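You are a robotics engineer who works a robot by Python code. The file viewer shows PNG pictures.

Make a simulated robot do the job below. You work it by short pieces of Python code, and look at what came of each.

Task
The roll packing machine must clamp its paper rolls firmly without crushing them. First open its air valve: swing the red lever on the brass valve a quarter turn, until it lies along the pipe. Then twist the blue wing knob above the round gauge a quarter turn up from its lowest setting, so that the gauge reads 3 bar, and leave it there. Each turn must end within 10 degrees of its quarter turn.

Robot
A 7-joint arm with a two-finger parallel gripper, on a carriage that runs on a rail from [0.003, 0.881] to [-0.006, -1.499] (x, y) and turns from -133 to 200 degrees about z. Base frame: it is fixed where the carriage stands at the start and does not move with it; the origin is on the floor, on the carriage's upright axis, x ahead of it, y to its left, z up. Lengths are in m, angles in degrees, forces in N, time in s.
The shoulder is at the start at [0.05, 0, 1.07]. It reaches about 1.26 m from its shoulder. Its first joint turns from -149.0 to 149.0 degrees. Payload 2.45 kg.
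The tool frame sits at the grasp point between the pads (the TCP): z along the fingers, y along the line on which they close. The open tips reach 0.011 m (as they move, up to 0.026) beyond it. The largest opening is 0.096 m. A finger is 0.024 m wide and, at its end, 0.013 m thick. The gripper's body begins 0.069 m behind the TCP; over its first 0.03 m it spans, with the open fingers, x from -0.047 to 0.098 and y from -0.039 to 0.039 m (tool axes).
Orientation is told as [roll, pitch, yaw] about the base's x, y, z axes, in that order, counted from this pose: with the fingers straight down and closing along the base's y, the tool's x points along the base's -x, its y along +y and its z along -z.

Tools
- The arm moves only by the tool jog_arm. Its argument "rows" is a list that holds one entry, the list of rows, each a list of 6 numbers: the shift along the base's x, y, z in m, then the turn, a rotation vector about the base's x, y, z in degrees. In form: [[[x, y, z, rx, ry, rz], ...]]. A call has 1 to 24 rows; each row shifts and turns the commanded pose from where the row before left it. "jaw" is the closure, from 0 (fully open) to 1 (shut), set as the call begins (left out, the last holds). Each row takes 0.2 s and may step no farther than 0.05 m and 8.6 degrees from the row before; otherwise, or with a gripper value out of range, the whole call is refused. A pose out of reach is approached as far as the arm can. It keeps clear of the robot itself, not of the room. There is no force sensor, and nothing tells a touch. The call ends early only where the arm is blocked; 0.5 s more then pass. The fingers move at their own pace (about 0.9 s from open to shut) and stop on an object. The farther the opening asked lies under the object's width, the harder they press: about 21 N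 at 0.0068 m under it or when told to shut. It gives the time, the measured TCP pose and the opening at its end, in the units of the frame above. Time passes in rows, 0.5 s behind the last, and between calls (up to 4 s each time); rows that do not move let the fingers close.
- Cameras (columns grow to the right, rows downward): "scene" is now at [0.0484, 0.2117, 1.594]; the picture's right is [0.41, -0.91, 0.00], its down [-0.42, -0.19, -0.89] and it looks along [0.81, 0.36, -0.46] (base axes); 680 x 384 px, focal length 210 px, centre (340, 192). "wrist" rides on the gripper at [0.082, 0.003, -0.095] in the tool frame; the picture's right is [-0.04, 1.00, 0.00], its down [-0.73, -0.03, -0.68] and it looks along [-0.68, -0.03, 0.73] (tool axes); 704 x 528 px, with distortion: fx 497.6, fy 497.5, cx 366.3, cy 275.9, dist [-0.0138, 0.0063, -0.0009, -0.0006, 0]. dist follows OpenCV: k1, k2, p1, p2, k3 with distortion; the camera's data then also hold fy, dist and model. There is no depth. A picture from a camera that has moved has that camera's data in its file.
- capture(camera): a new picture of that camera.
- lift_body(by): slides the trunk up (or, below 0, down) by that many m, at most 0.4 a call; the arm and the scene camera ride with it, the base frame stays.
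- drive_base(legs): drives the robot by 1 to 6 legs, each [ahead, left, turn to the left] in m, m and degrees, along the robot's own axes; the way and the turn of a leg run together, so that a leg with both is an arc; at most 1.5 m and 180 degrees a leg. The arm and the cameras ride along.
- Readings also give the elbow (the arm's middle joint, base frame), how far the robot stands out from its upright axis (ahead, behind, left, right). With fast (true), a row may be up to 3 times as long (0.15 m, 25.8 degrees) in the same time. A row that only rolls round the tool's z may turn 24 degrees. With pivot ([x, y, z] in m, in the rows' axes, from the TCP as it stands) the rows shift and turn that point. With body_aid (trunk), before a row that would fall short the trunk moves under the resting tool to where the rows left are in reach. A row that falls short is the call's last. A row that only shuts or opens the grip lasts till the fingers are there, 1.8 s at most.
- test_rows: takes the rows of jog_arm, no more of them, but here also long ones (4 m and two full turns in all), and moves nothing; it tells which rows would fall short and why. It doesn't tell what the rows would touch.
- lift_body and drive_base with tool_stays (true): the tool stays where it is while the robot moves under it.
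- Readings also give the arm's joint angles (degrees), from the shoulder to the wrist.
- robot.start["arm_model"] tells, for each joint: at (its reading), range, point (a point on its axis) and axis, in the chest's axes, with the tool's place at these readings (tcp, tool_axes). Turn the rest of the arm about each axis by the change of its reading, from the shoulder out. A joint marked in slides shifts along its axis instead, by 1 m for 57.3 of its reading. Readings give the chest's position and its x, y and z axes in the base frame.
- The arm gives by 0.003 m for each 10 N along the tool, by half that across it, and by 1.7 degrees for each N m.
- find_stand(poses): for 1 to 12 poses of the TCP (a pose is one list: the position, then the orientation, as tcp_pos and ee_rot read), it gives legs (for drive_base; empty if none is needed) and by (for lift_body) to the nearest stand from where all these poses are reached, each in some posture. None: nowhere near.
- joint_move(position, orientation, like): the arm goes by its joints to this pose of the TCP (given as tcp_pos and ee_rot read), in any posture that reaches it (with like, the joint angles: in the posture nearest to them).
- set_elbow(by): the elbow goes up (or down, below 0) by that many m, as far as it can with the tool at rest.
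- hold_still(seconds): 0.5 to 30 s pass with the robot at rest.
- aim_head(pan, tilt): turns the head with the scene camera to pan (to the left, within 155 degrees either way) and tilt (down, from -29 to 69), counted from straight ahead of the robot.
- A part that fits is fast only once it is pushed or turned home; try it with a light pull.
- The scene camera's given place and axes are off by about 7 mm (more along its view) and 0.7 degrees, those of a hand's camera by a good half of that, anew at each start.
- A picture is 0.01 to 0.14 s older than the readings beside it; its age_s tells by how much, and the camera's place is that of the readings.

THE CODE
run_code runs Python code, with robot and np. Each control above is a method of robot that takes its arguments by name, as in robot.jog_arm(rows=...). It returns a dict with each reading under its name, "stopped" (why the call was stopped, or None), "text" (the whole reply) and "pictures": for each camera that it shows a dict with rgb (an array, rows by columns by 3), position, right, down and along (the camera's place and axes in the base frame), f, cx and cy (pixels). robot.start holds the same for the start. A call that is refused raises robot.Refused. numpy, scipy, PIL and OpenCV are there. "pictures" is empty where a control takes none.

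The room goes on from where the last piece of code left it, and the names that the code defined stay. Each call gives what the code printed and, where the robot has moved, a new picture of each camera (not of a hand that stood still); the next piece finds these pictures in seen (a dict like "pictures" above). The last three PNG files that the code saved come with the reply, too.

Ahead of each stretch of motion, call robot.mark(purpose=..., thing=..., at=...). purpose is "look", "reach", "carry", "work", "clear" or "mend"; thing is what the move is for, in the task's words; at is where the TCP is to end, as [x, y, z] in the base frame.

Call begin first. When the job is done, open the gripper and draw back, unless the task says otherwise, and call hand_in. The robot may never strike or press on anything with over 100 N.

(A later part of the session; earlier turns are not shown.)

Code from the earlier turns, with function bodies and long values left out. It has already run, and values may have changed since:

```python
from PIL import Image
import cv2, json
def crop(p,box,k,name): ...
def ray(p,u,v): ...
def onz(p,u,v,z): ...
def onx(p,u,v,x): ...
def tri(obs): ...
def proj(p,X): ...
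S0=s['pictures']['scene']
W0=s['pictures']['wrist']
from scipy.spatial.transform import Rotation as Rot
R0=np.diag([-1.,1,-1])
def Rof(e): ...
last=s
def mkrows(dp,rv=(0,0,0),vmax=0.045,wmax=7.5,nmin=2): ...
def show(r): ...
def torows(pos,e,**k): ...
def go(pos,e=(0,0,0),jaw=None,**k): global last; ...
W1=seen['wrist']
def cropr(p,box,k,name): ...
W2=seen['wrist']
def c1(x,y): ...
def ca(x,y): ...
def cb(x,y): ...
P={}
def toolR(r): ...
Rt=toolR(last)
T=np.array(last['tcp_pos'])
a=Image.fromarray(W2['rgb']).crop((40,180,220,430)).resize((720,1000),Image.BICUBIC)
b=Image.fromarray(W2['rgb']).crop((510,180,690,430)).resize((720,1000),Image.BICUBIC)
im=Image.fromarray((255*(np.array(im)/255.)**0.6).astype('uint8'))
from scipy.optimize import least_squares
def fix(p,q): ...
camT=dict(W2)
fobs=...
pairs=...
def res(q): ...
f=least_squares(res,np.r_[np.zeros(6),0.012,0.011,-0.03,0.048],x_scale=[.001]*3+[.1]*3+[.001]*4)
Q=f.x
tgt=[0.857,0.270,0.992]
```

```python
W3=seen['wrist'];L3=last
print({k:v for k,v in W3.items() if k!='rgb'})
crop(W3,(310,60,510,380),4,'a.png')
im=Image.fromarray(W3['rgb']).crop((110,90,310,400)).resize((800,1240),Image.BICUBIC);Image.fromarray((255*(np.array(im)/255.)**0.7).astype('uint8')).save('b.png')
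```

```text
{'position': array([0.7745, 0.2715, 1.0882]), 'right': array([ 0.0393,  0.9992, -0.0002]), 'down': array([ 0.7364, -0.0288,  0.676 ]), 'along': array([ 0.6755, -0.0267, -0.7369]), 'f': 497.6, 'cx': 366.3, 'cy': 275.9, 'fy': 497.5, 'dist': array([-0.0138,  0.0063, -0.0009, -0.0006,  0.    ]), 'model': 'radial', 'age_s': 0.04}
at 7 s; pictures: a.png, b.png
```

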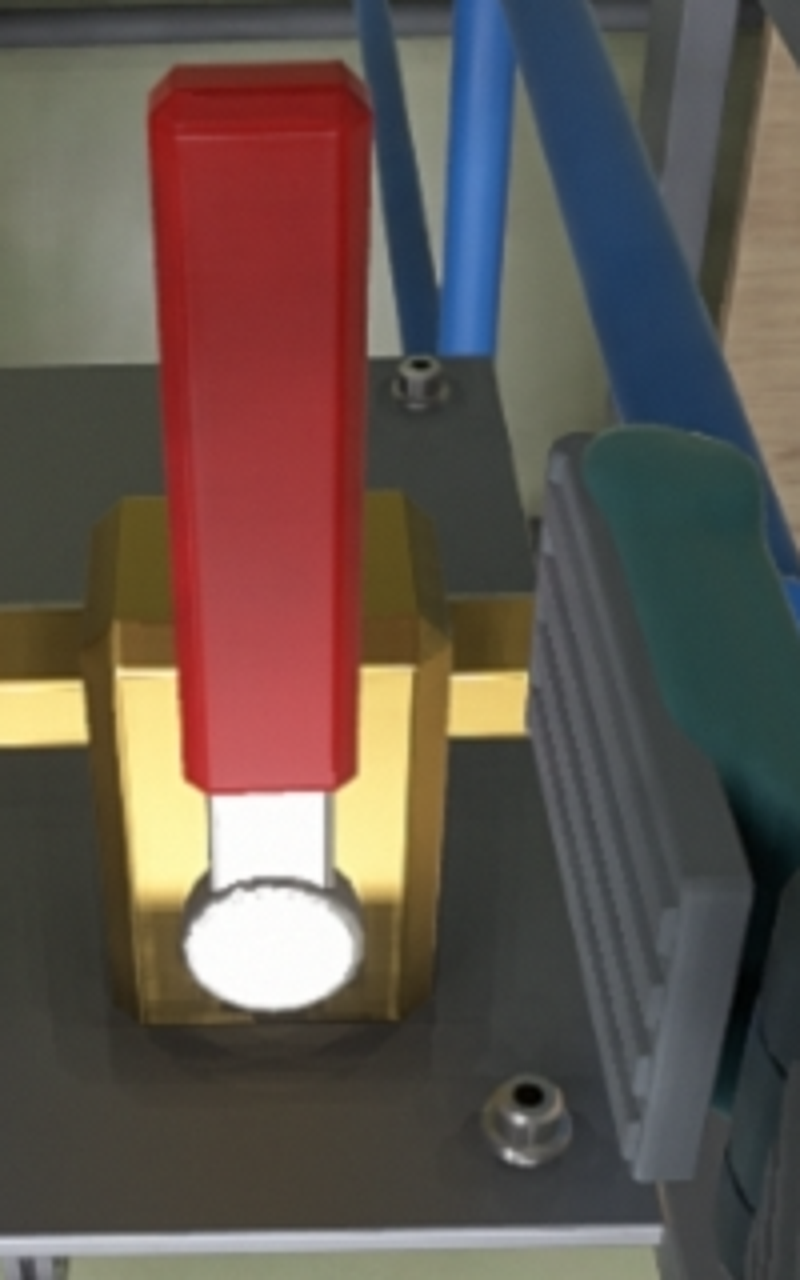

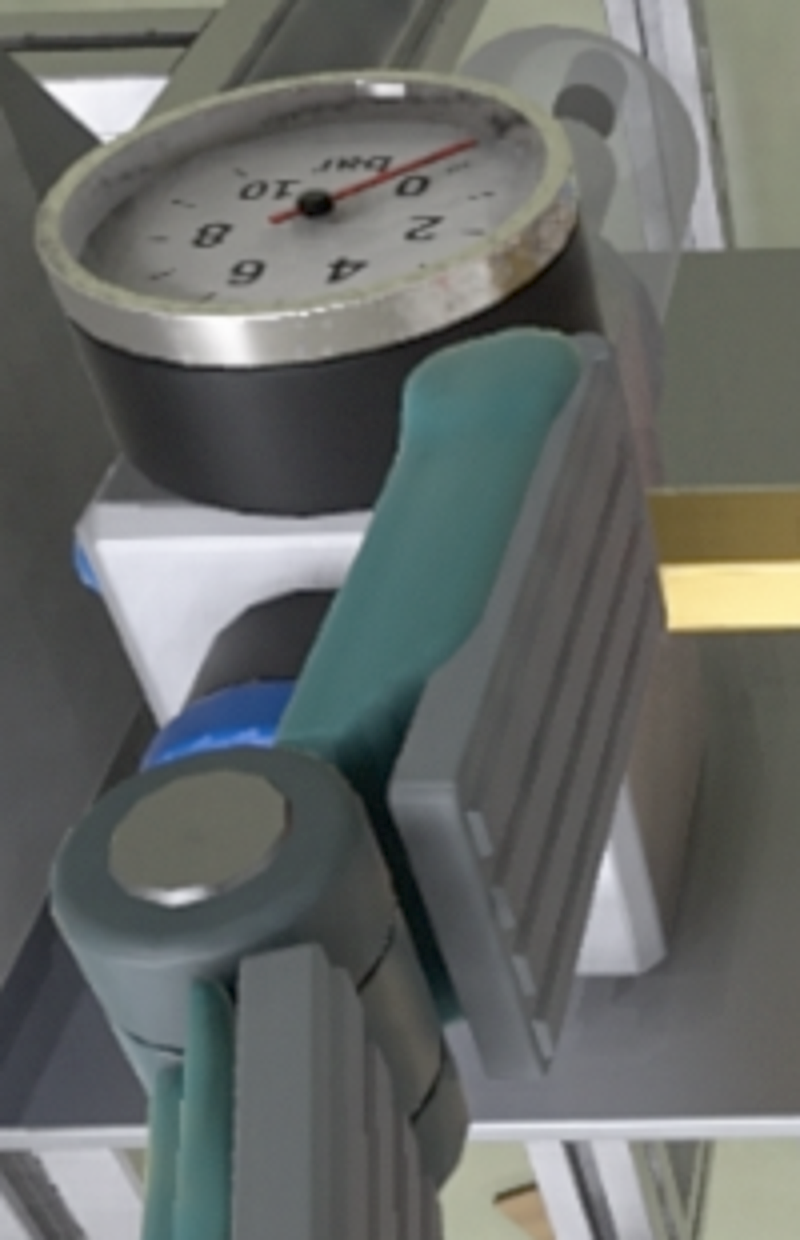

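```python
def c3(x,y): return (W3,310+x/4-0.5,60+y/4-0.5)
def c3b(x,y): return (W3,110+x/4-0.5,90+y/4-0.5)
add=dict(stem=c3(273,948),screw=c3(529,1095),screw2=c3(420,364),plateTL=None,tiptop=c3(256,135),redroot=c3(269,792),regback=c3b(640,972),brassback=c3(398,1020),brassfront=c3(414,666),needle=c3b(478,143),hexR=c3b(670,630))
obs={k:list(v) for k,v in pairs.items()}
for k,v in add.items():
    if v: obs[k].append(v)
obs['regFL']=[cb(152,565),c3b(95,541)]
obs['hub']=[cb(358,237),c3b(315,203)]
obs['floor1']=[(W0,148,192),(W1,273,112),(W2,304,86),(W3,302,68)]
obs['floor2']=[(W0,209,172),(W1,349,87),(W2,391,57),(W3,398,34)]
obs['tape']=[(W0,185,430),(W1,485,341)]
f3=np.array([c3b(605,345)[1:],c3b(668,600)[1:],c3b(458,790)[1:],c3b(545,1070)[1:],c3(552,452)[1:],c3(530,722)[1:],c3(683,885)[1:],c3(637,1175)[1:]])
def bundle(obs,views,wf=3.0):
    names=list(obs);X0=np.array([tri(obs[n])[0] for n in names]);vi={id(v):i for i,v in enumerate(views)};nv=len(views)
    def res(x):
        q=x[:6];hw,z0,L,h,z3,h3=x[6:12];dv=x[12:12+6*nv].reshape(nv,6);X=x[12+6*nv:].reshape(-1,3)
        V=[fix(v,q+d) for v,d in zip(views,dv)]
        r=[q[:3]/0.003,q[3:]/0.35,(dv[:,:3]/0.0006).ravel(),(dv[:,3:]/0.1).ravel()]
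        for n,Xn in zip(names,X):
            for p,u,v in obs[n]: r.append((proj(V[vi[id(p)]],Xn)[0]-(u,v))/(1.5 if n[:4] in('floo','tape') else 0.7))
        cT=fix(camT,q)
        for zz,hh,fo in((z0,h,fobs),(z3,h3,f3)):
            Xf=[(sx*hw,sy*hh,z) for sy in(-1,1) for z in(zz,zz-L) for sx in(1,-1)]
            r.append((proj(cT,np.array(Xf))-fo).ravel()/wf)
        D=dict(zip(names,X))
        r.append([(z0-0.0105)/0.002,(hw-0.0115)/0.001,(h-0.048)/0.001,(h3-0.024)/0.001,(D['screw'][0]-D['screw2'][0])/0.001,(D['screw'][1]-D['screw2'][1])/0.001,(D['tiptop'][2]-D['redroot'][2])/0.001,(D['regback'][2]-D['regfront'][2])/0.001,(D['brassback'][2]-D['brassfront'][2])/0.001])
        return np.concatenate(r)
    x0=np.r_[np.zeros(6),0.0115,0.0105,0.042,0.048,0.022,0.024,np.zeros(6*nv),X0.ravel()]
    f=least_squares(res,x0,x_scale='jac',loss='soft_l1')
    x=f.x;cov=np.linalg.inv(f.jac.T@f.jac);sd=np.sqrt(np.diag(cov))
    print('cost',f.cost,'q',x[:6],'finger',x[6:12])
    X=x[12+6*nv:].reshape(-1,3);SD=sd[12+6*nv:].reshape(-1,3)
    for n,a,b in zip(names,X,SD): print(n,a,b)
    return x[:6],x[12:12+6*nv].reshape(nv,6),dict(zip(names,X))
Q,DV,D=bundle(obs,[W0,W1,W2,W3])
```

```text
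cost 26.40323453226336 q [ 0.002  -0.0014  0.0051 -0.0225  0.5047 -0.3284] finger [0.0112 0.0089 0.042  0.0485 0.0229 0.025 ]
stem [0.9152 0.2736 0.9447] [0.003 0.001 0.004]
screw [0.9574 0.3037 0.928 ] [0.0029 0.0011 0.0037]
screw2 [0.9573 0.3037 0.7518] [0.0029 0.0015 0.005 ]
plateTL [0.9649 0.3178 0.943 ] [0.0036 0.0012 0.0042]
tiptop [0.8338 0.2737 0.9453] [0.0021 0.0008 0.0037]
redroot [0.8943 0.2736 0.9454] [0.0025 0.0009 0.0037]
regback [0.9582 0.2214 0.9244] [0.0044 0.0016 0.0048]
regfront [0.8927 0.2205 0.9244] [0.0034 0.0015 0.0048]
brassback [0.9611 0.2892 0.9119] [0.003  0.0012 0.0039]
brassfront [0.9058 0.2895 0.9118] [0.0025 0.001  0.0039]
needle [0.8695 0.2131 0.8868] [0.0026 0.0014 0.0045]
hex [0.9198 0.3129 0.9071] [0.0032 0.0011 0.0044]
hexR [0.9158 0.2273 0.9112] [0.0075 0.0039 0.0095]
regFL [0.8909 0.1787 0.9264] [0.0032 0.0021 0.0047]
hub [0.8692 0.1994 0.9   ] [0.0029 0.0018 0.0052]
floor1 [1.1616 0.1274 0.0064] [0.008  0.0053 0.0164]
floor2 [1.1007 0.3304 0.006 ] [0.0067 0.0046 0.0139]
tape [1.0452 0.5095 0.8845] [0.0053 0.0025 0.0054]
at 7 s; pictures: none, as the robot has not moved
```

```python
cmd=np.array([0.857,0.270,0.992])
tgt=np.array([0.856,0.2735,0.951])
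robot.mark(purpose='reach',thing='red lever on the brass valve',at=list(tgt))
r=go(tgt,vmax=0.016)
last=robot.jog_arm(rows=[[[0]*6]],jaw=0.88);show(last)
```

```text
{'stopped': None, 'clock': 8.4, 'tcp_pos': [0.8557, 0.2739, 0.9497], 'ee_rot': [0.1, -0.2, 0.1], 'grip_width': 0.0479, 'joint angles': [-18.7, 96.5, 12.0, 10.6, 0.2, -96.2, 18.7], 'chest position': [0.0005, 0.0008, 1.0695]}
{'stopped': None, 'clock': 9.6, 'tcp_pos': [0.8556, 0.2736, 0.9496], 'ee_rot': [0.2, -0.2, -0.4], 'grip_width': 0.0156, 'joint angles': [-18.7, 96.5, 12.0, 10.6, 0.1, -96.2, 19.1], 'chest position': [0.0005, 0.0008, 1.0695]}
at 10 s; pictures: scene, wrist
```

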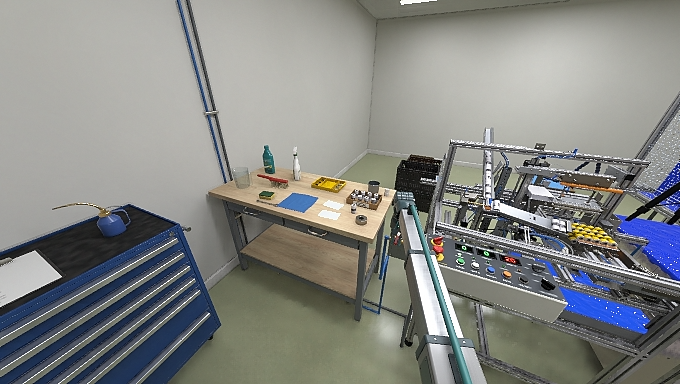

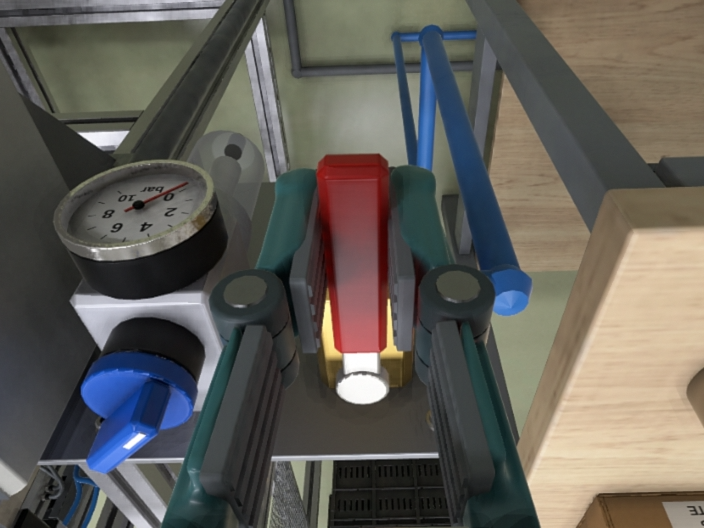

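```python
W4=seen['wrist'];L4=last
crop(W4,(290,140,430,420),4,'a.png')
crop(W4,(50,270,240,490),5,'b.png')
```

```text
at 10 s; pictures: a.png, b.png
```

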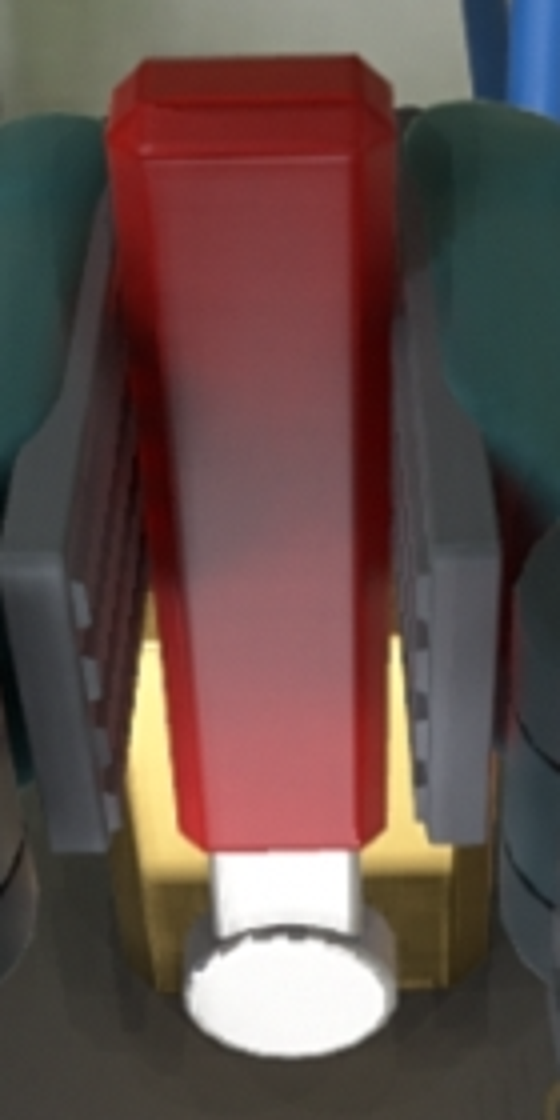

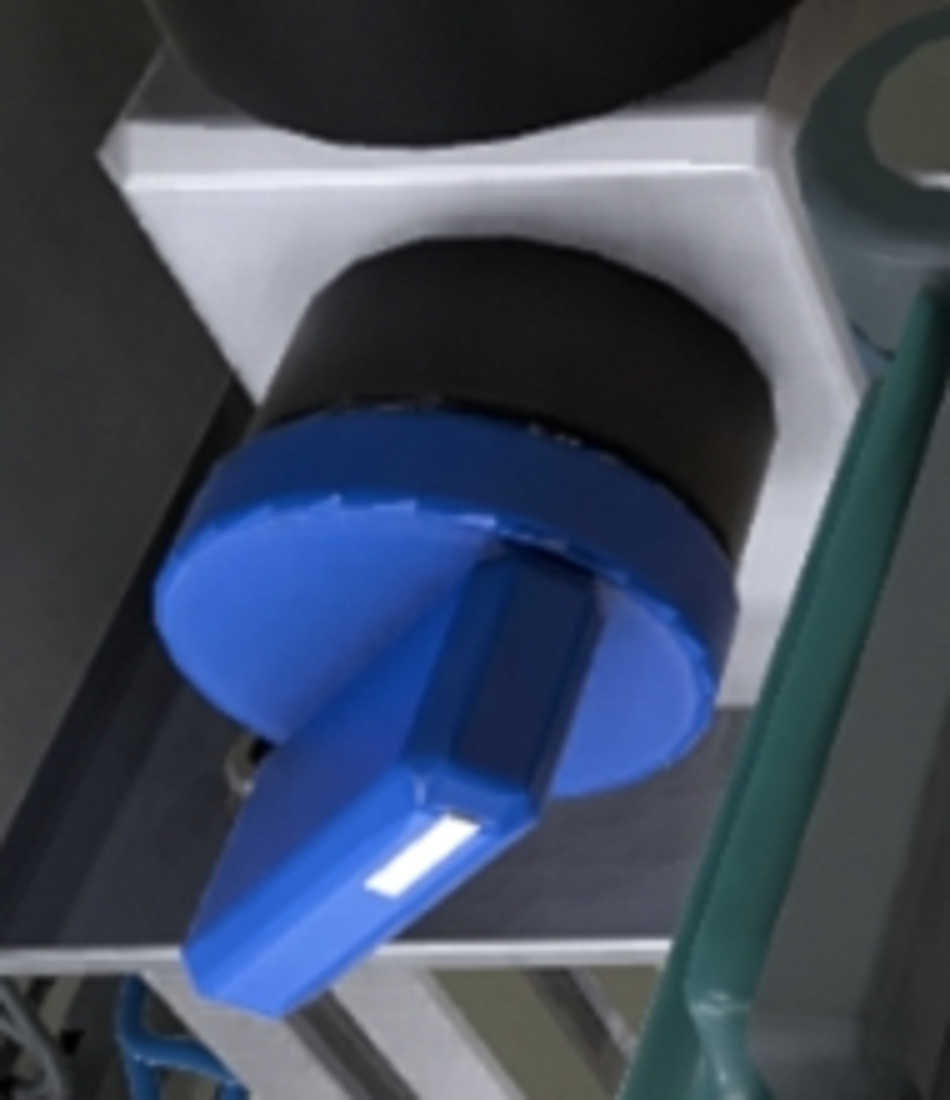

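```python
def c4(x,y): return (W4,290+x/4-0.5,140+y/4-0.5)
def c4b(x,y): return (W4,50+x/5-0.5,270+y/5-0.5)
for k,v in dict(stem=c4(288,998),tiptop=c4(247,158),redroot=c4(282,849),regFL=c4b(125,188),regfront=c4b(757,166),hub=(W4,138.5,205),floor1=(W4,297,73),floor2=(W4,396,37)).items(): obs[k].append(v)
obs['markF']=[cb(420,918),c4b(462,821)]
obs['markB']=[cb(358,978),c4b(378,892)]
obs['wingB']=[cb(238,1084),c4b(247,1008)]
obs['plateR']=[(W2,174.5,337.5),(W3,92,374.5),(W4,38,462.5)]
obs['elbow']=[c1(884,512),ca(757,595),(W4,511,303)]
Q,DV,D=bundle(obs,[W0,W1,W2,W3,W4])
V4=fix(W4,Q+DV[4]);V2=fix(W2,Q+DV[2])
# knob disc rim fit
rim4=[c4b(*p)[1:] for p in[(160,605),(185,555),(250,515),(340,498),(440,508),(560,545),(650,600),(708,680),(700,735),(650,778),(570,798),(190,675),(250,735)]]
rim2=[cb(*p)[1:] for p in[(182,850),(205,785),(260,752),(330,745),(400,758),(500,815),(533,880),(515,945),(470,980),(420,990),(200,905)]]
def rr(x):
    return np.array([np.linalg.norm(onz(V,u,v,x[2])[:2]-x[:2])-x[3] for V,R in((V4,rim4),(V2,rim2)) for u,v in R])*1000
g=least_squares(rr,[0.914,0.2,0.95,0.017]);print('disc',g.x,np.abs(g.fun).max())
d=D['markF']-D['wingB'];print('wing az',np.degrees(np.arctan2(d[1],d[0])))
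piv=np.r_[D['stem'][:2]-np.array(last['tcp_pos'][:2]),0];print(piv)
rows=mkrows((0,0,0),(0,0,-90),wmax=6.5);print(len(rows))
print(robot.test_rows(rows=[rows],pivot=list(piv))['text'])
```

```text
cost 40.728048523003096 q [ 0.002  -0.0016  0.005  -0.1258  0.5003 -0.3141] finger [0.0112 0.0088 0.042  0.0486 0.0228 0.025 ]
stem [0.9148 0.2735 0.946 ] [0.0024 0.0007 0.0035]
screw [0.9572 0.3037 0.9291] [0.0027 0.0008 0.0037]
screw2 [0.9571 0.3037 0.7538] [0.0028 0.0011 0.0047]
plateTL [0.9645 0.3177 0.9443] [0.0034 0.0009 0.0041]
tiptop [0.8337 0.2741 0.9464] [0.002  0.0006 0.0035]
redroot [0.8939 0.2737 0.9468] [0.0022 0.0006 0.0035]
regback [0.957  0.2218 0.9263] [0.0033 0.0011 0.004 ]
regfront [0.8918 0.2209 0.9264] [0.0027 0.0011 0.0039]
brassback [0.9607 0.2892 0.9132] [0.0028 0.0009 0.0038]
brassfront [0.9055 0.2895 0.9132] [0.0024 0.0007 0.0038]
needle [0.8693 0.2135 0.8882] [0.0025 0.0012 0.0044]
hex [0.9195 0.3129 0.9085] [0.003  0.0008 0.0043]
hexR [0.9148 0.2278 0.9134] [0.0075 0.0039 0.0095]
regFL [0.8902 0.1796 0.9282] [0.0024 0.0013 0.0037]
hub [0.8681 0.2005 0.903 ] [0.0023 0.0012 0.004 ]
floor1 [1.1634 0.1276 0.0084] [0.0075 0.0045 0.0158]
floor2 [1.1018 0.3306 0.0088] [0.0062 0.0038 0.0133]
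tape [1.0458 0.5092 0.8855] [0.0053 0.0022 0.0053]
markF [0.9018 0.2113 0.9682] [0.0024 0.001  0.0035]
markB [0.9093 0.2037 0.9685] [0.0025 0.0011 0.0035]
wingB [0.926  0.1885 0.9673] [0.0025 0.0012 0.0035]
plateR [0.9581 0.1436 0.9481] [0.0032 0.002  0.0038]
elbow [0.9143 0.3305 0.909 ] [0.0024 0.0009 0.0036]
disc [0.9137 0.1997 0.9499 0.0176] 0.5137353562027978
wing az 136.6724292686223
[ 0.0592 -0.0001  0.    ]
16
every row is in reach
at 10 s; pictures: scene, wrist
```

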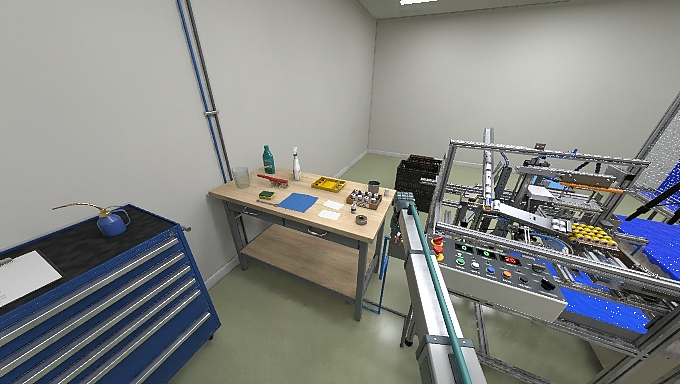

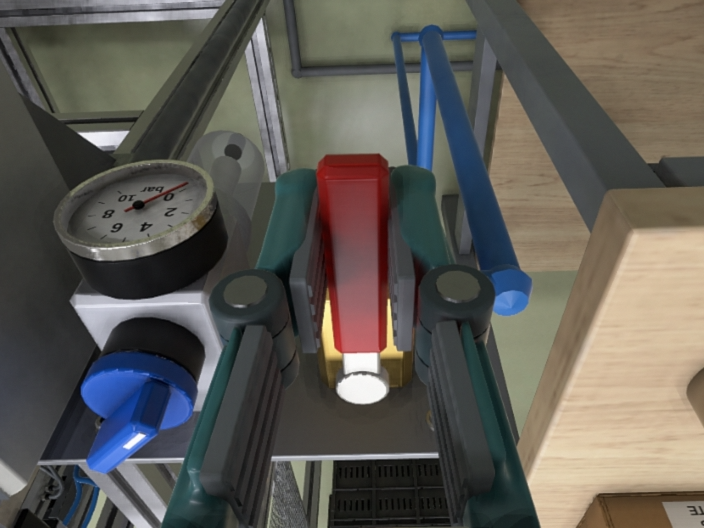

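```python
piv=[0.0587,0,0]
rows=mkrows((0,0,0),(0,0,-89.5),wmax=6.0)
robot.mark(purpose='work',thing='red lever on the brass valve',at=[0.914,0.332,0.95])
last=robot.jog_arm(rows=[rows],pivot=piv);show(last)
```

```text
{'stopped': None, 'clock': 13.6, 'tcp_pos': [0.9145, 0.3322, 0.9507], 'ee_rot': [0.0, -0.2, -89.5], 'grip_width': 0.0156, 'joint angles': [-21.1, 95.9, 14.2, 12.9, -0.2, -96.0, 110.5], 'chest position': [0.0004, 0.0005, 1.0695]}
at 14 s; pictures: scene, wrist
```

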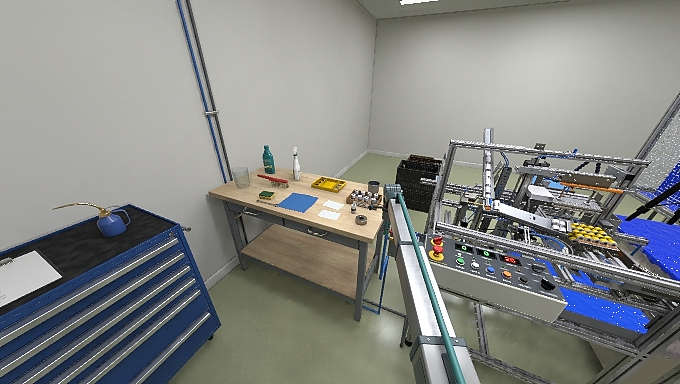

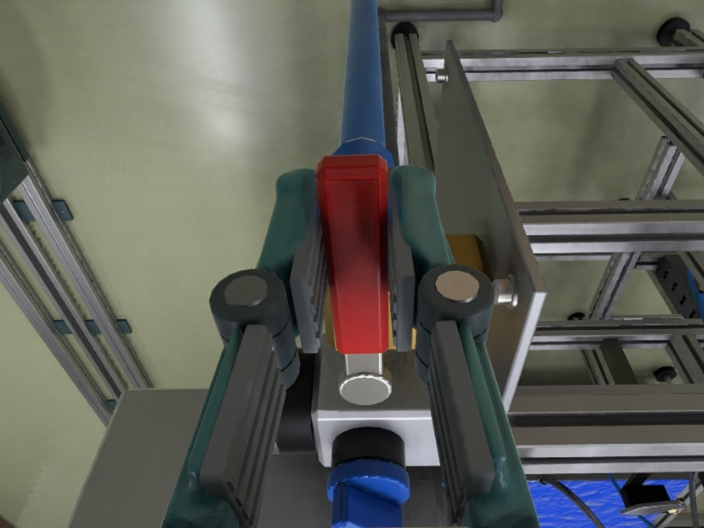

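```python
W5=seen['wrist'];L5=last
crop(W5,(290,130,440,528),3,'a.png')
crop(W5,(430,20,570,330),4,'b.png')
V5=fix(W5,Q)
for n in('stem','plateTL','screw','screw2','markF','regfront','regback'): print(n,proj(V5,D[n]))
```

```text
stem [[360.6074 391.4805]]
plateTL [[540.205  289.6829]]
screw [[494.3443 287.6761]]
screw2 [[434.9372  71.4123]]
markF [[331.3654 533.5146]]
regfront [[311.1834 422.9644]]
regback [[463.049 419.278]]
at 14 s; pictures: a.png, b.png
```

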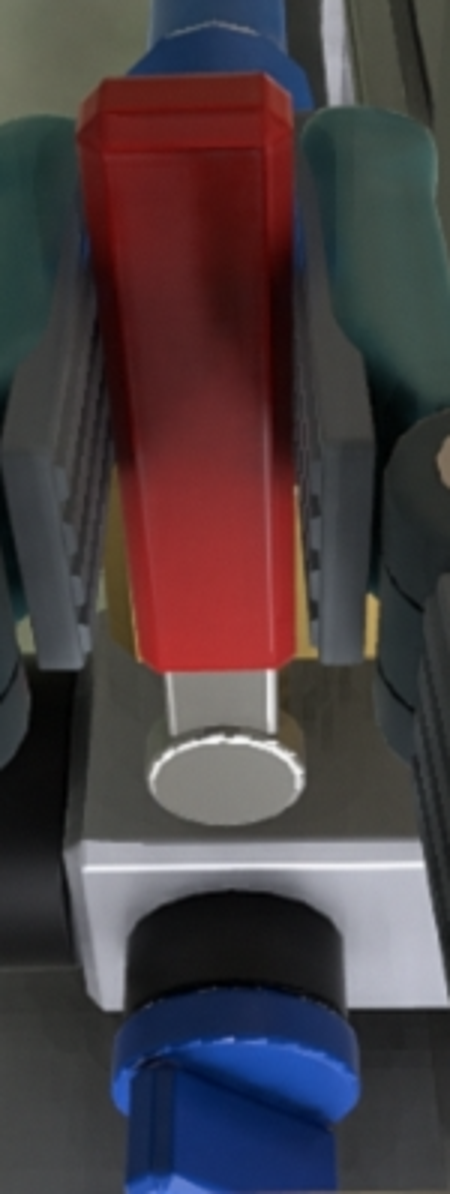

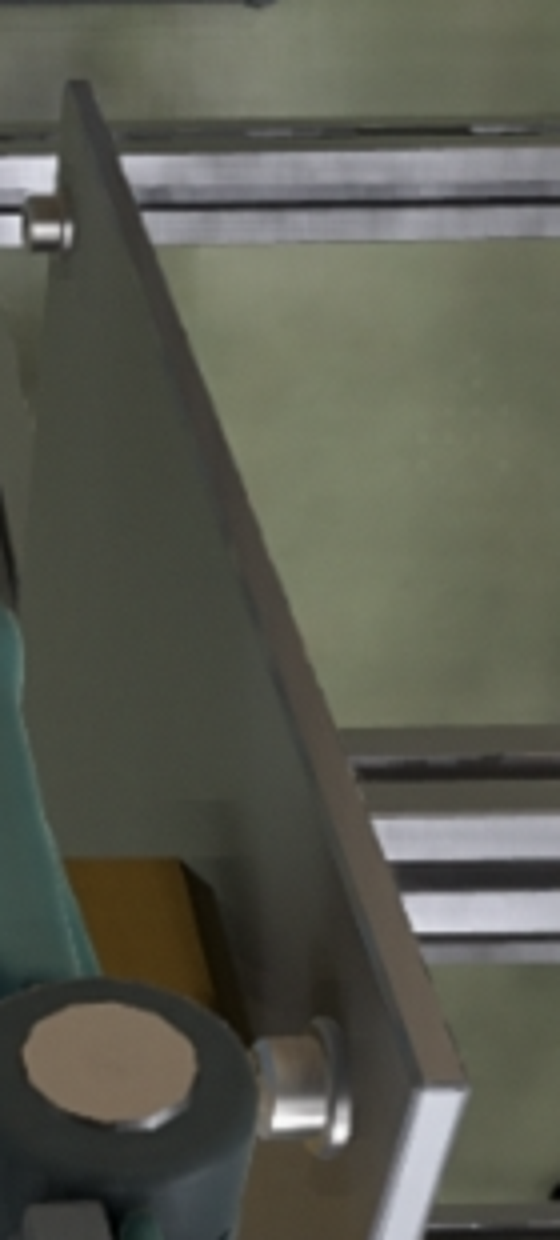

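```python
def c5(x,y): return (W5,290+x/3-0.5,130+y/3-0.5)
def c5b(x,y): return (W5,430+x/4-0.5,20+y/4-0.5)
for k,v in dict(stem=c5(226,783),plateTL=c5b(440,1089),screw=c5b(256,1088),screw2=c5b(26,223),regfront=c5(86,868)).items(): obs[k].append(v)
Q,DV,D=bundle(obs,[W0,W1,W2,W3,W4,W5])
V4=fix(W4,Q+DV[4]);V2=fix(W2,Q+DV[2]);V5=fix(W5,Q+DV[5])
rim5=[c5(*p)[1:] for p in[(112,1085),(140,1055),(200,1042),(260,1042),(330,1062),(358,1095),(340,1125)]]
def rr(x):
    return np.array([np.linalg.norm(onz(V,u,v,x[2])[:2]-x[:2])-x[3] for V,R in((V4,rim4),(V2,rim2),(V5,rim5)) for u,v in R])*1000
g=least_squares(rr,[0.914,0.2,0.95,0.017]);print('disc',g.x,np.abs(g.fun).max())
zt=D['tiptop'][2]
tip=onz(V5,*c5(183,154)[1:],zt);d=tip-D['stem'];print('lever az',np.degrees(np.arctan2(d[1],d[0])),tip)
d=D['markF']-D['wingB'];print('wing az',np.degrees(np.arctan2(d[1],d[0])))
d=D['markF']-D['markB'];print('mark az',np.degrees(np.arctan2(d[1],d[0])))
print('lever width',np.linalg.norm(onz(V4,*c4(108,140)[1:],zt-0.002)-onz(V4,*c4(395,135)[1:],zt-0.002)))
```

```text
cost 43.734069350977975 q [ 0.0022 -0.0016  0.0049 -0.1428  0.3716 -0.3829] finger [0.0112 0.0088 0.042  0.0486 0.0228 0.025 ]
stem [0.9157 0.2729 0.9453] [0.0007 0.0006 0.0028]
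screw [0.9566 0.3029 0.9299] [0.0007 0.0007 0.0028]
screw2 [0.9566 0.3025 0.7553] [0.0009 0.0009 0.0034]
plateTL [0.9641 0.3172 0.9445] [0.0008 0.0008 0.0028]
tiptop [0.834  0.2737 0.946 ] [0.001  0.0006 0.003 ]
redroot [0.8944 0.2732 0.9464] [0.0013 0.0006 0.003 ]
regback [0.9599 0.2203 0.924 ] [0.0015 0.0009 0.003 ]
regfront [0.8941 0.2193 0.924 ] [0.0008 0.0007 0.0028]
brassback [0.961  0.2886 0.9131] [0.0019 0.0008 0.0033]
brassfront [0.9058 0.2889 0.9131] [0.0015 0.0007 0.0033]
needle [0.8695 0.2128 0.8881] [0.0018 0.0011 0.004 ]
hex [0.9199 0.3123 0.9082] [0.0024 0.0008 0.0038]
hexR [0.9151 0.2271 0.9133] [0.0073 0.0039 0.0093]
regFL [0.8909 0.1785 0.9276] [0.0016 0.0013 0.0032]
hub [0.8688 0.1994 0.9021] [0.0015 0.0012 0.0034]
floor1 [1.1628 0.1249 0.0109] [0.0068 0.0039 0.0154]
floor2 [1.1016 0.3277 0.0103] [0.0053 0.0029 0.0131]
tape [1.0446 0.5083 0.8865] [0.005 0.002 0.005]
markF [0.9025 0.2105 0.9678] [0.0015 0.0009 0.003 ]
markB [0.91   0.2029 0.9681] [0.0017 0.0011 0.003 ]
wingB [0.9267 0.1875 0.967 ] [0.0017 0.0011 0.003 ]
plateR [0.9592 0.1421 0.9477] [0.0025 0.002  0.0033]
elbow [0.9145 0.33   0.9088] [0.0016 0.0008 0.0031]
disc [0.9153 0.1984 0.9486 0.0179] 1.316641519502188
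lever az 90.78822986668892 [0.9146 0.3542 0.946 ]
wing az 136.57456939782503
mark az 134.81816521085648
lever width 0.016030363484189573
at 14 s; pictures: none, as the robot has not moved
```

```python
K=np.array([0.9153,0.1988])
p0=np.array(last['tcp_pos']);pe=np.r_[K,1.004]
robot.mark(purpose='clear',thing='red lever on the brass valve',at=[p0[0],p0[1],1.0])
last=robot.jog_arm(rows=[[[0]*6]],jaw=0.62);show(last)
p0=np.array(last['tcp_pos'])
rv=(Rof((0,0,-44.5))*Rof(last['ee_rot']).inv()).as_rotvec(degrees=True)
zs=np.array([0.008,0.026,0.045,0.058,0.064,0.066,0.065,0.062,0.058,0.055,pe[2]-p0[2]])
ss=np.array([0,0,0,0.05,0.17,0.34,0.52,0.70,0.85,0.96,1.0])
Pz=np.c_[np.outer(ss,(pe-p0)[:2]),zs,np.outer(ss,rv)]
rows=np.diff(np.vstack([np.zeros(6),Pz]),axis=0).tolist()
t=robot.test_rows(rows=[rows])['text'];print(t)
if 'every row' in t:
    robot.mark(purpose='reach',thing='blue wing knob',at=list(pe))
    last=robot.jog_arm(rows=[rows]);show(last)
```

```text
{'stopped': None, 'clock': 14.4, 'tcp_pos': [0.9144, 0.3338, 0.9492], 'ee_rot': [0.0, -0.2, -89.5], 'grip_width': 0.036, 'joint angles': [-21.1, 95.9, 14.2, 12.9, -0.2, -95.9, 110.6], 'chest position': [0.0005, 0.0008, 1.0695]}
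every row is in reach
{'stopped': None, 'clock': 17.1, 'tcp_pos': [0.9141, 0.1964, 1.0055], 'ee_rot': [0.3, 0.1, -45.0], 'grip_width': 0.036, 'joint angles': [-12.7, 99.7, 13.2, 12.0, 0.3, -99.5, 57.6], 'chest position': [0.0005, 0.0008, 1.0695]}
at 17 s; pictures: scene, wrist
```

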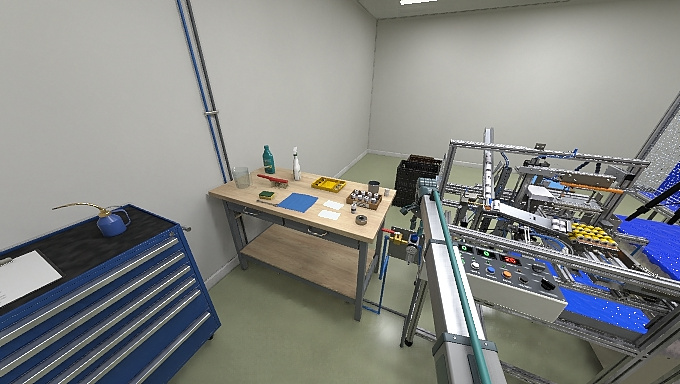

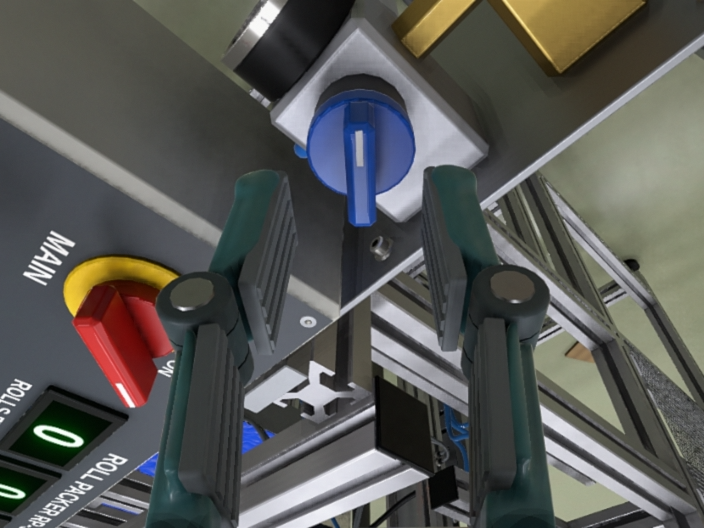

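```python
W6=seen['wrist'];L6=last
crop(W6,(290,60,430,270),6,'a.png')
V6=fix(W6,Q)
for n in('markF','markB','wingB','regfront','regback','regFL','brassback'): print(n,proj(V6,D[n]))
print(proj(V6,g.x[:3]))
```

```text
markF [[351.5511 124.3569]]
markB [[353.2709 160.1228]]
wingB [[359.6921 222.0842]]
regfront [[352.879  25.767]]
regback [[483.1135 151.4949]]
regFL [[267.5563 113.5105]]
brassback [[644.254    1.2675]]
[[356.82   148.5788]]
at 17 s; pictures: a.png
```

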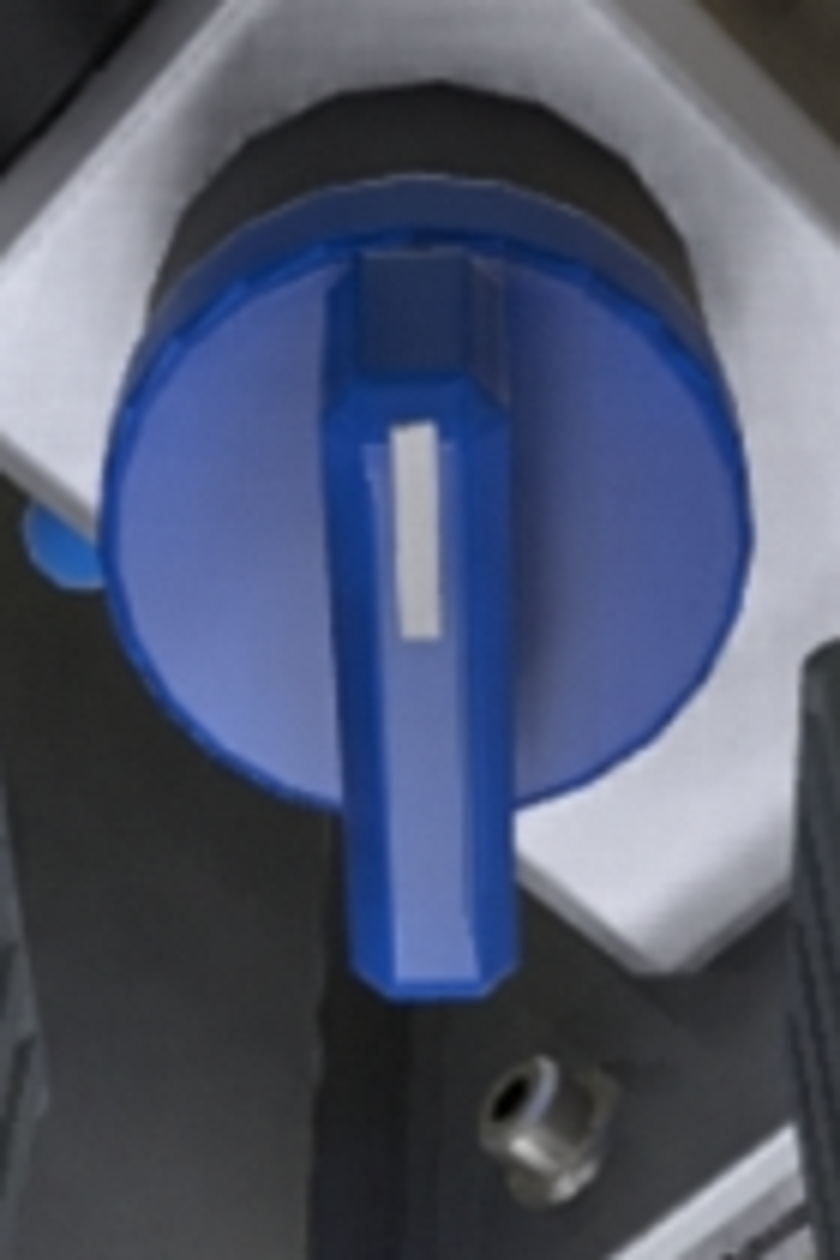

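```python
def c6(x,y): return (W6,290+x/6-0.5,60+y/6-0.5)
for k,v in dict(markF=c6(414,428),markB=c6(421,638),wingB=c6(436,990),regfront=(W6,357,27),regback=(W6,486,153)).items(): obs[k].append(v)
Q,DV,D=bundle(obs,[W0,W1,W2,W3,W4,W5,W6])
V4=fix(W4,Q+DV[4]);V2=fix(W2,Q+DV[2]);V5=fix(W5,Q+DV[5]);V6=fix(W6,Q+DV[6])
rim6=[c6(*p)[1:] for p in[(105,550),(130,420),(200,315),(310,250),(520,245),(640,310),(725,430),(748,540),(715,665),(640,755),(560,795),(290,795),(190,740),(125,650)]]
def rr(x):
    return np.array([np.linalg.norm(onz(V,u,v,x[2])[:2]-x[:2])-x[3] for V,R in((V4,rim4),(V2,rim2),(V5,rim5),(V6,rim6)) for u,v in R])*1000
g=least_squares(rr,[0.914,0.2,0.95,0.017]);print('disc',g.x,np.abs(g.fun).max())
zt=D['markB'][2]
a=onz(V6,*c6(414,428)[1:],zt);b=onz(V6,*c6(436,990)[1:],zt);d=a-b;print(a,b,(a+b)/2,'az',np.degrees(np.arctan2(d[1],d[0])))
print('wing width',np.linalg.norm(onz(V6,*c6(326,430)[1:],zt-0.002)-onz(V6,*c6(512,425)[1:],zt-0.002)))
```

```text
cost 47.07769012172844 q [ 0.0021 -0.0016  0.0051 -0.1434  0.422  -0.4882] finger [0.0112 0.0087 0.0419 0.0485 0.0227 0.025 ]
stem [0.916  0.2731 0.9453] [0.0006 0.0006 0.0028]
screw [0.9567 0.3031 0.93  ] [0.0007 0.0007 0.0028]
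screw2 [0.9567 0.3026 0.7556] [0.0008 0.0008 0.0033]
plateTL [0.9642 0.3175 0.9447] [0.0007 0.0008 0.0028]
tiptop [0.8344 0.2737 0.9459] [0.0009 0.0006 0.003 ]
redroot [0.8949 0.2733 0.9462] [0.0012 0.0005 0.0029]
regback [0.9602 0.2206 0.9242] [0.0011 0.0007 0.0029]
regfront [0.8945 0.2196 0.924 ] [0.0007 0.0006 0.0028]
brassback [0.9614 0.2888 0.913 ] [0.0019 0.0007 0.0033]
brassfront [0.9061 0.2891 0.913 ] [0.0015 0.0006 0.0033]
needle [0.8702 0.2127 0.8878] [0.0017 0.0011 0.0039]
hex [0.9202 0.3124 0.9082] [0.0024 0.0007 0.0038]
hexR [0.9158 0.2272 0.9131] [0.0074 0.004  0.0094]
regFL [0.892  0.1782 0.927 ] [0.0014 0.0012 0.0031]
hub [0.8697 0.1991 0.9014] [0.0013 0.0011 0.0034]
floor1 [1.1638 0.125  0.0104] [0.0068 0.0039 0.0155]
floor2 [1.1022 0.3278 0.0098] [0.0053 0.0029 0.013 ]
tape [1.0453 0.5089 0.8859] [0.0049 0.002  0.0049]
markF [0.9047 0.2098 0.9667] [0.0008 0.0006 0.0028]
markB [0.9122 0.2022 0.9671] [0.0008 0.0007 0.0028]
wingB [0.9273 0.1875 0.9669] [0.0009 0.0008 0.0028]
plateR [0.9605 0.1419 0.9473] [0.0024 0.0019 0.0032]
elbow [0.9149 0.3302 0.9087] [0.0015 0.0007 0.0031]
disc [0.916  0.1983 0.9484 0.0177] 1.4953701386664526
[0.9046 0.21   0.9671] [0.9271 0.1874 0.9671] [0.9159 0.1987 0.9671] az 134.9184906616221
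wing width 0.008603031270061071
at 17 s; pictures: none, as the robot has not moved
```

```python
robot.mark(purpose='reach',thing='blue wing knob',at=[0.9159,0.1986,0.979])
last=robot.jog_arm(rows=[mkrows((0.0014,0.0018,-0.026),(0,0,-0.2),vmax=0.012)]);show(last)
last=robot.jog_arm(rows=[[[0]*6]],jaw=1.0);show(last)
```

```text
{'stopped': None, 'clock': 18.5, 'tcp_pos': [0.9174, 0.2002, 0.9781], 'ee_rot': [0.3, 0.1, -45.0], 'grip_width': 0.036, 'joint angles': [-12.9, 97.9, 13.1, 11.9, 0.2, -97.7, 57.8], 'chest position': [0.0005, 0.0008, 1.0695]}
{'stopped': None, 'clock': 19.5, 'tcp_pos': [0.9156, 0.1976, 0.977], 'ee_rot': [0.1, 0.1, -45.2], 'grip_width': 0.0089, 'joint angles': [-12.9, 97.9, 13.1, 11.9, 0.1, -98.0, 58.0], 'chest position': [0.0003, 0.0006, 1.0695]}
at 20 s; pictures: scene, wrist
```

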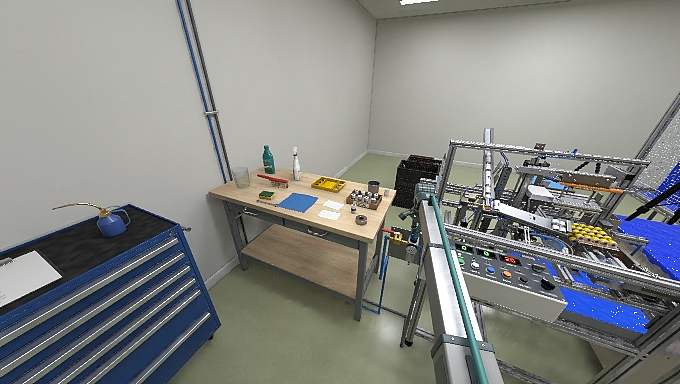

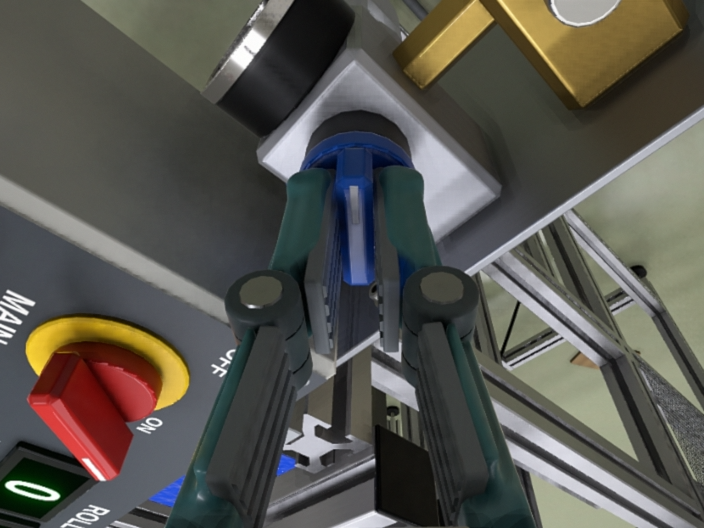

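```python
W7=seen['wrist'];L7=last
print(robot.test_rows(rows=[mkrows((0,0,0),(0,0,-90),wmax=7)])['text'])
robot.mark(purpose='work',thing='blue wing knob',at=[0.9159,0.1986,0.978])
last=robot.jog_arm(rows=[[[0,0,0,0,0,-3],[0,0,0,0,0,-6],[0,0,0,0,0,-6]]]);show(last)
if last['stopped'] is None and last['grip_width']<0.0102 and abs(last['ee_rot'][2]+60.2)<1.5:
    last=robot.jog_arm(rows=[mkrows((0,0,0),(0,0,-75.3),wmax=7)]);show(last)
```

```text
every row is in reach
{'stopped': None, 'clock': 20.7, 'tcp_pos': [0.9158, 0.1977, 0.9769], 'ee_rot': [-0.3, 0.1, -59.7], 'grip_width': 0.0089, 'joint angles': [-12.9, 97.9, 13.1, 11.9, 0.0, -98.2, 72.6], 'chest position': [0.0004, 0.0006, 1.0695]}
{'stopped': None, 'clock': 24.1, 'tcp_pos': [0.9159, 0.1974, 0.9767], 'ee_rot': [0.0, -0.1, -135.0], 'grip_width': 0.0089, 'joint angles': [-12.9, 97.9, 13.1, 12.0, 0.0, -98.0, 147.9], 'chest position': [0.0006, 0.0006, 1.0695]}
at 24 s; pictures: scene, wrist
```

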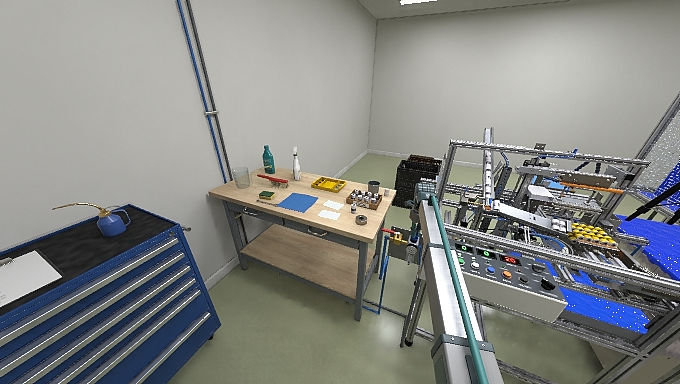

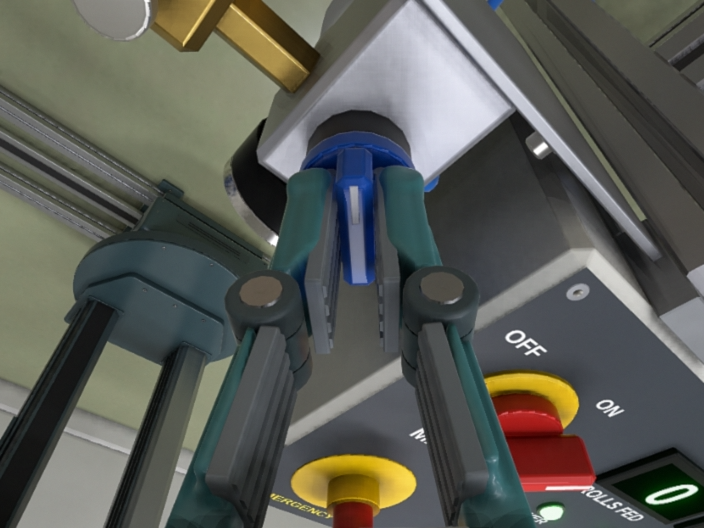

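```python
W8=seen['wrist'];L8=last
robot.mark(purpose='clear',thing='blue wing knob',at=[0.916,0.198,1.022])
last=robot.jog_arm(rows=[[[0]*6,[0]*6,[0,0,0.008,0,0,0],[0,0,0.02,0,0,0],[0,0,0.017,0,0,0]]],jaw=0.62);show(last)
tgt=[0.765,0.235,1.05]
rows=torows(tgt,(0,0,0),wmax=8.4)
t=robot.test_rows(rows=[rows])['text'];print(len(rows),t)
if last['stopped'] is None and 'every row' in t:
    robot.mark(purpose='clear',thing='blue wing knob',at=tgt)
    last=robot.jog_arm(rows=[rows],jaw=0.0);show(last)
```

```text
{'stopped': None, 'clock': 27.2, 'tcp_pos': [0.9173, 0.2011, 1.0234], 'ee_rot': [0.0, -0.1, -135.1], 'grip_width': 0.0361, 'joint angles': [-13.0, 100.8, 13.3, 12.2, 0.0, -100.8, 148.1], 'chest position': [0.0005, 0.0008, 1.0695]}
18 every row is in reach
{'stopped': None, 'clock': 31.2, 'tcp_pos': [0.7648, 0.2334, 1.0485], 'ee_rot': [-0.3, 0.0, -0.1], 'grip_width': 0.0959, 'joint angles': [-18.1, 104.5, 9.6, 8.6, -0.2, -104.6, 18.1], 'chest position': [0.0005, 0.0008, 1.0695]}
at 31 s; pictures: scene, wrist
```

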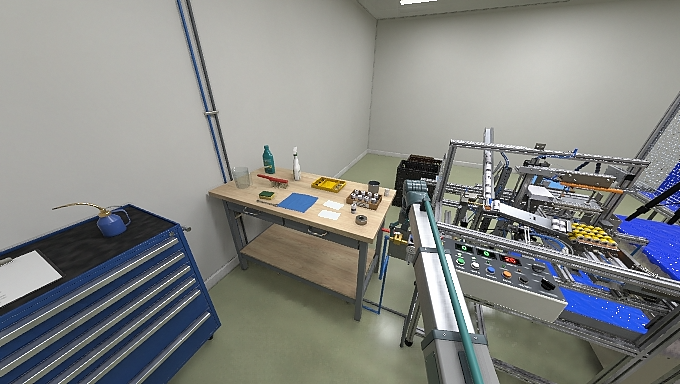

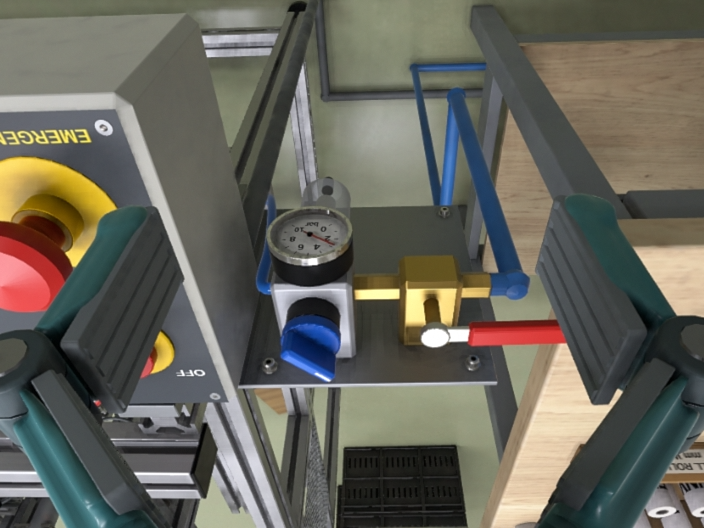

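```python
W9=seen['wrist'];V9=fix(W9,Q)
def plane(V,org,ex,ey,half,n=700):
    t=np.linspace(-half,half,n);a,b=np.meshgrid(t,t)
    X=np.array(org)+a.reshape(-1,1)*np.array(ex)+b.reshape(-1,1)*np.array(ey)
    uv=proj(V,X).reshape(n,n,2).astype('float32')
    return cv2.remap(V['rgb'],uv[...,0],uv[...,1],cv2.INTER_CUBIC)
Image.fromarray(np.hstack([plane(V,D['hub'],(0,-1,0),(0,0,-1),0.03) for V in(V2,V9)])).save('a.png')
Image.fromarray(np.hstack([plane(V,(0.916,0.1986,0.967),(0,-1,0),(-1,0,0),0.03) for V in(V2,V9)])).save('b.png')
Image.fromarray(np.hstack([plane(V,(0.9,0.28,0.946),(0,-1,0),(-1,0,0),0.1) for V in(V2,V9)])).save('c.png')
a=onz(V9,434,338,0.946);b=onz(V9,555,333,0.946);d=b-a;print('lever az',np.degrees(np.arctan2(d[1],d[0])))
h=onx(V9,310,234,D['hub'][0]);n=onx(V9,334.5,244.5,D['hub'][0]);d=n-h;ang=np.degrees(np.arctan2(-d[1],d[2]))
d0=D['needle']-D['hub'];a0=np.degrees(np.arctan2(-d0[1],d0[2]));print(ang,a0,(ang+135)/27)
```

```text
lever az 92.05534677759684
-55.6303339441248 -135.06162249920717 2.9396172613287113
at 31 s; pictures: a.png, b.png, c.png
```

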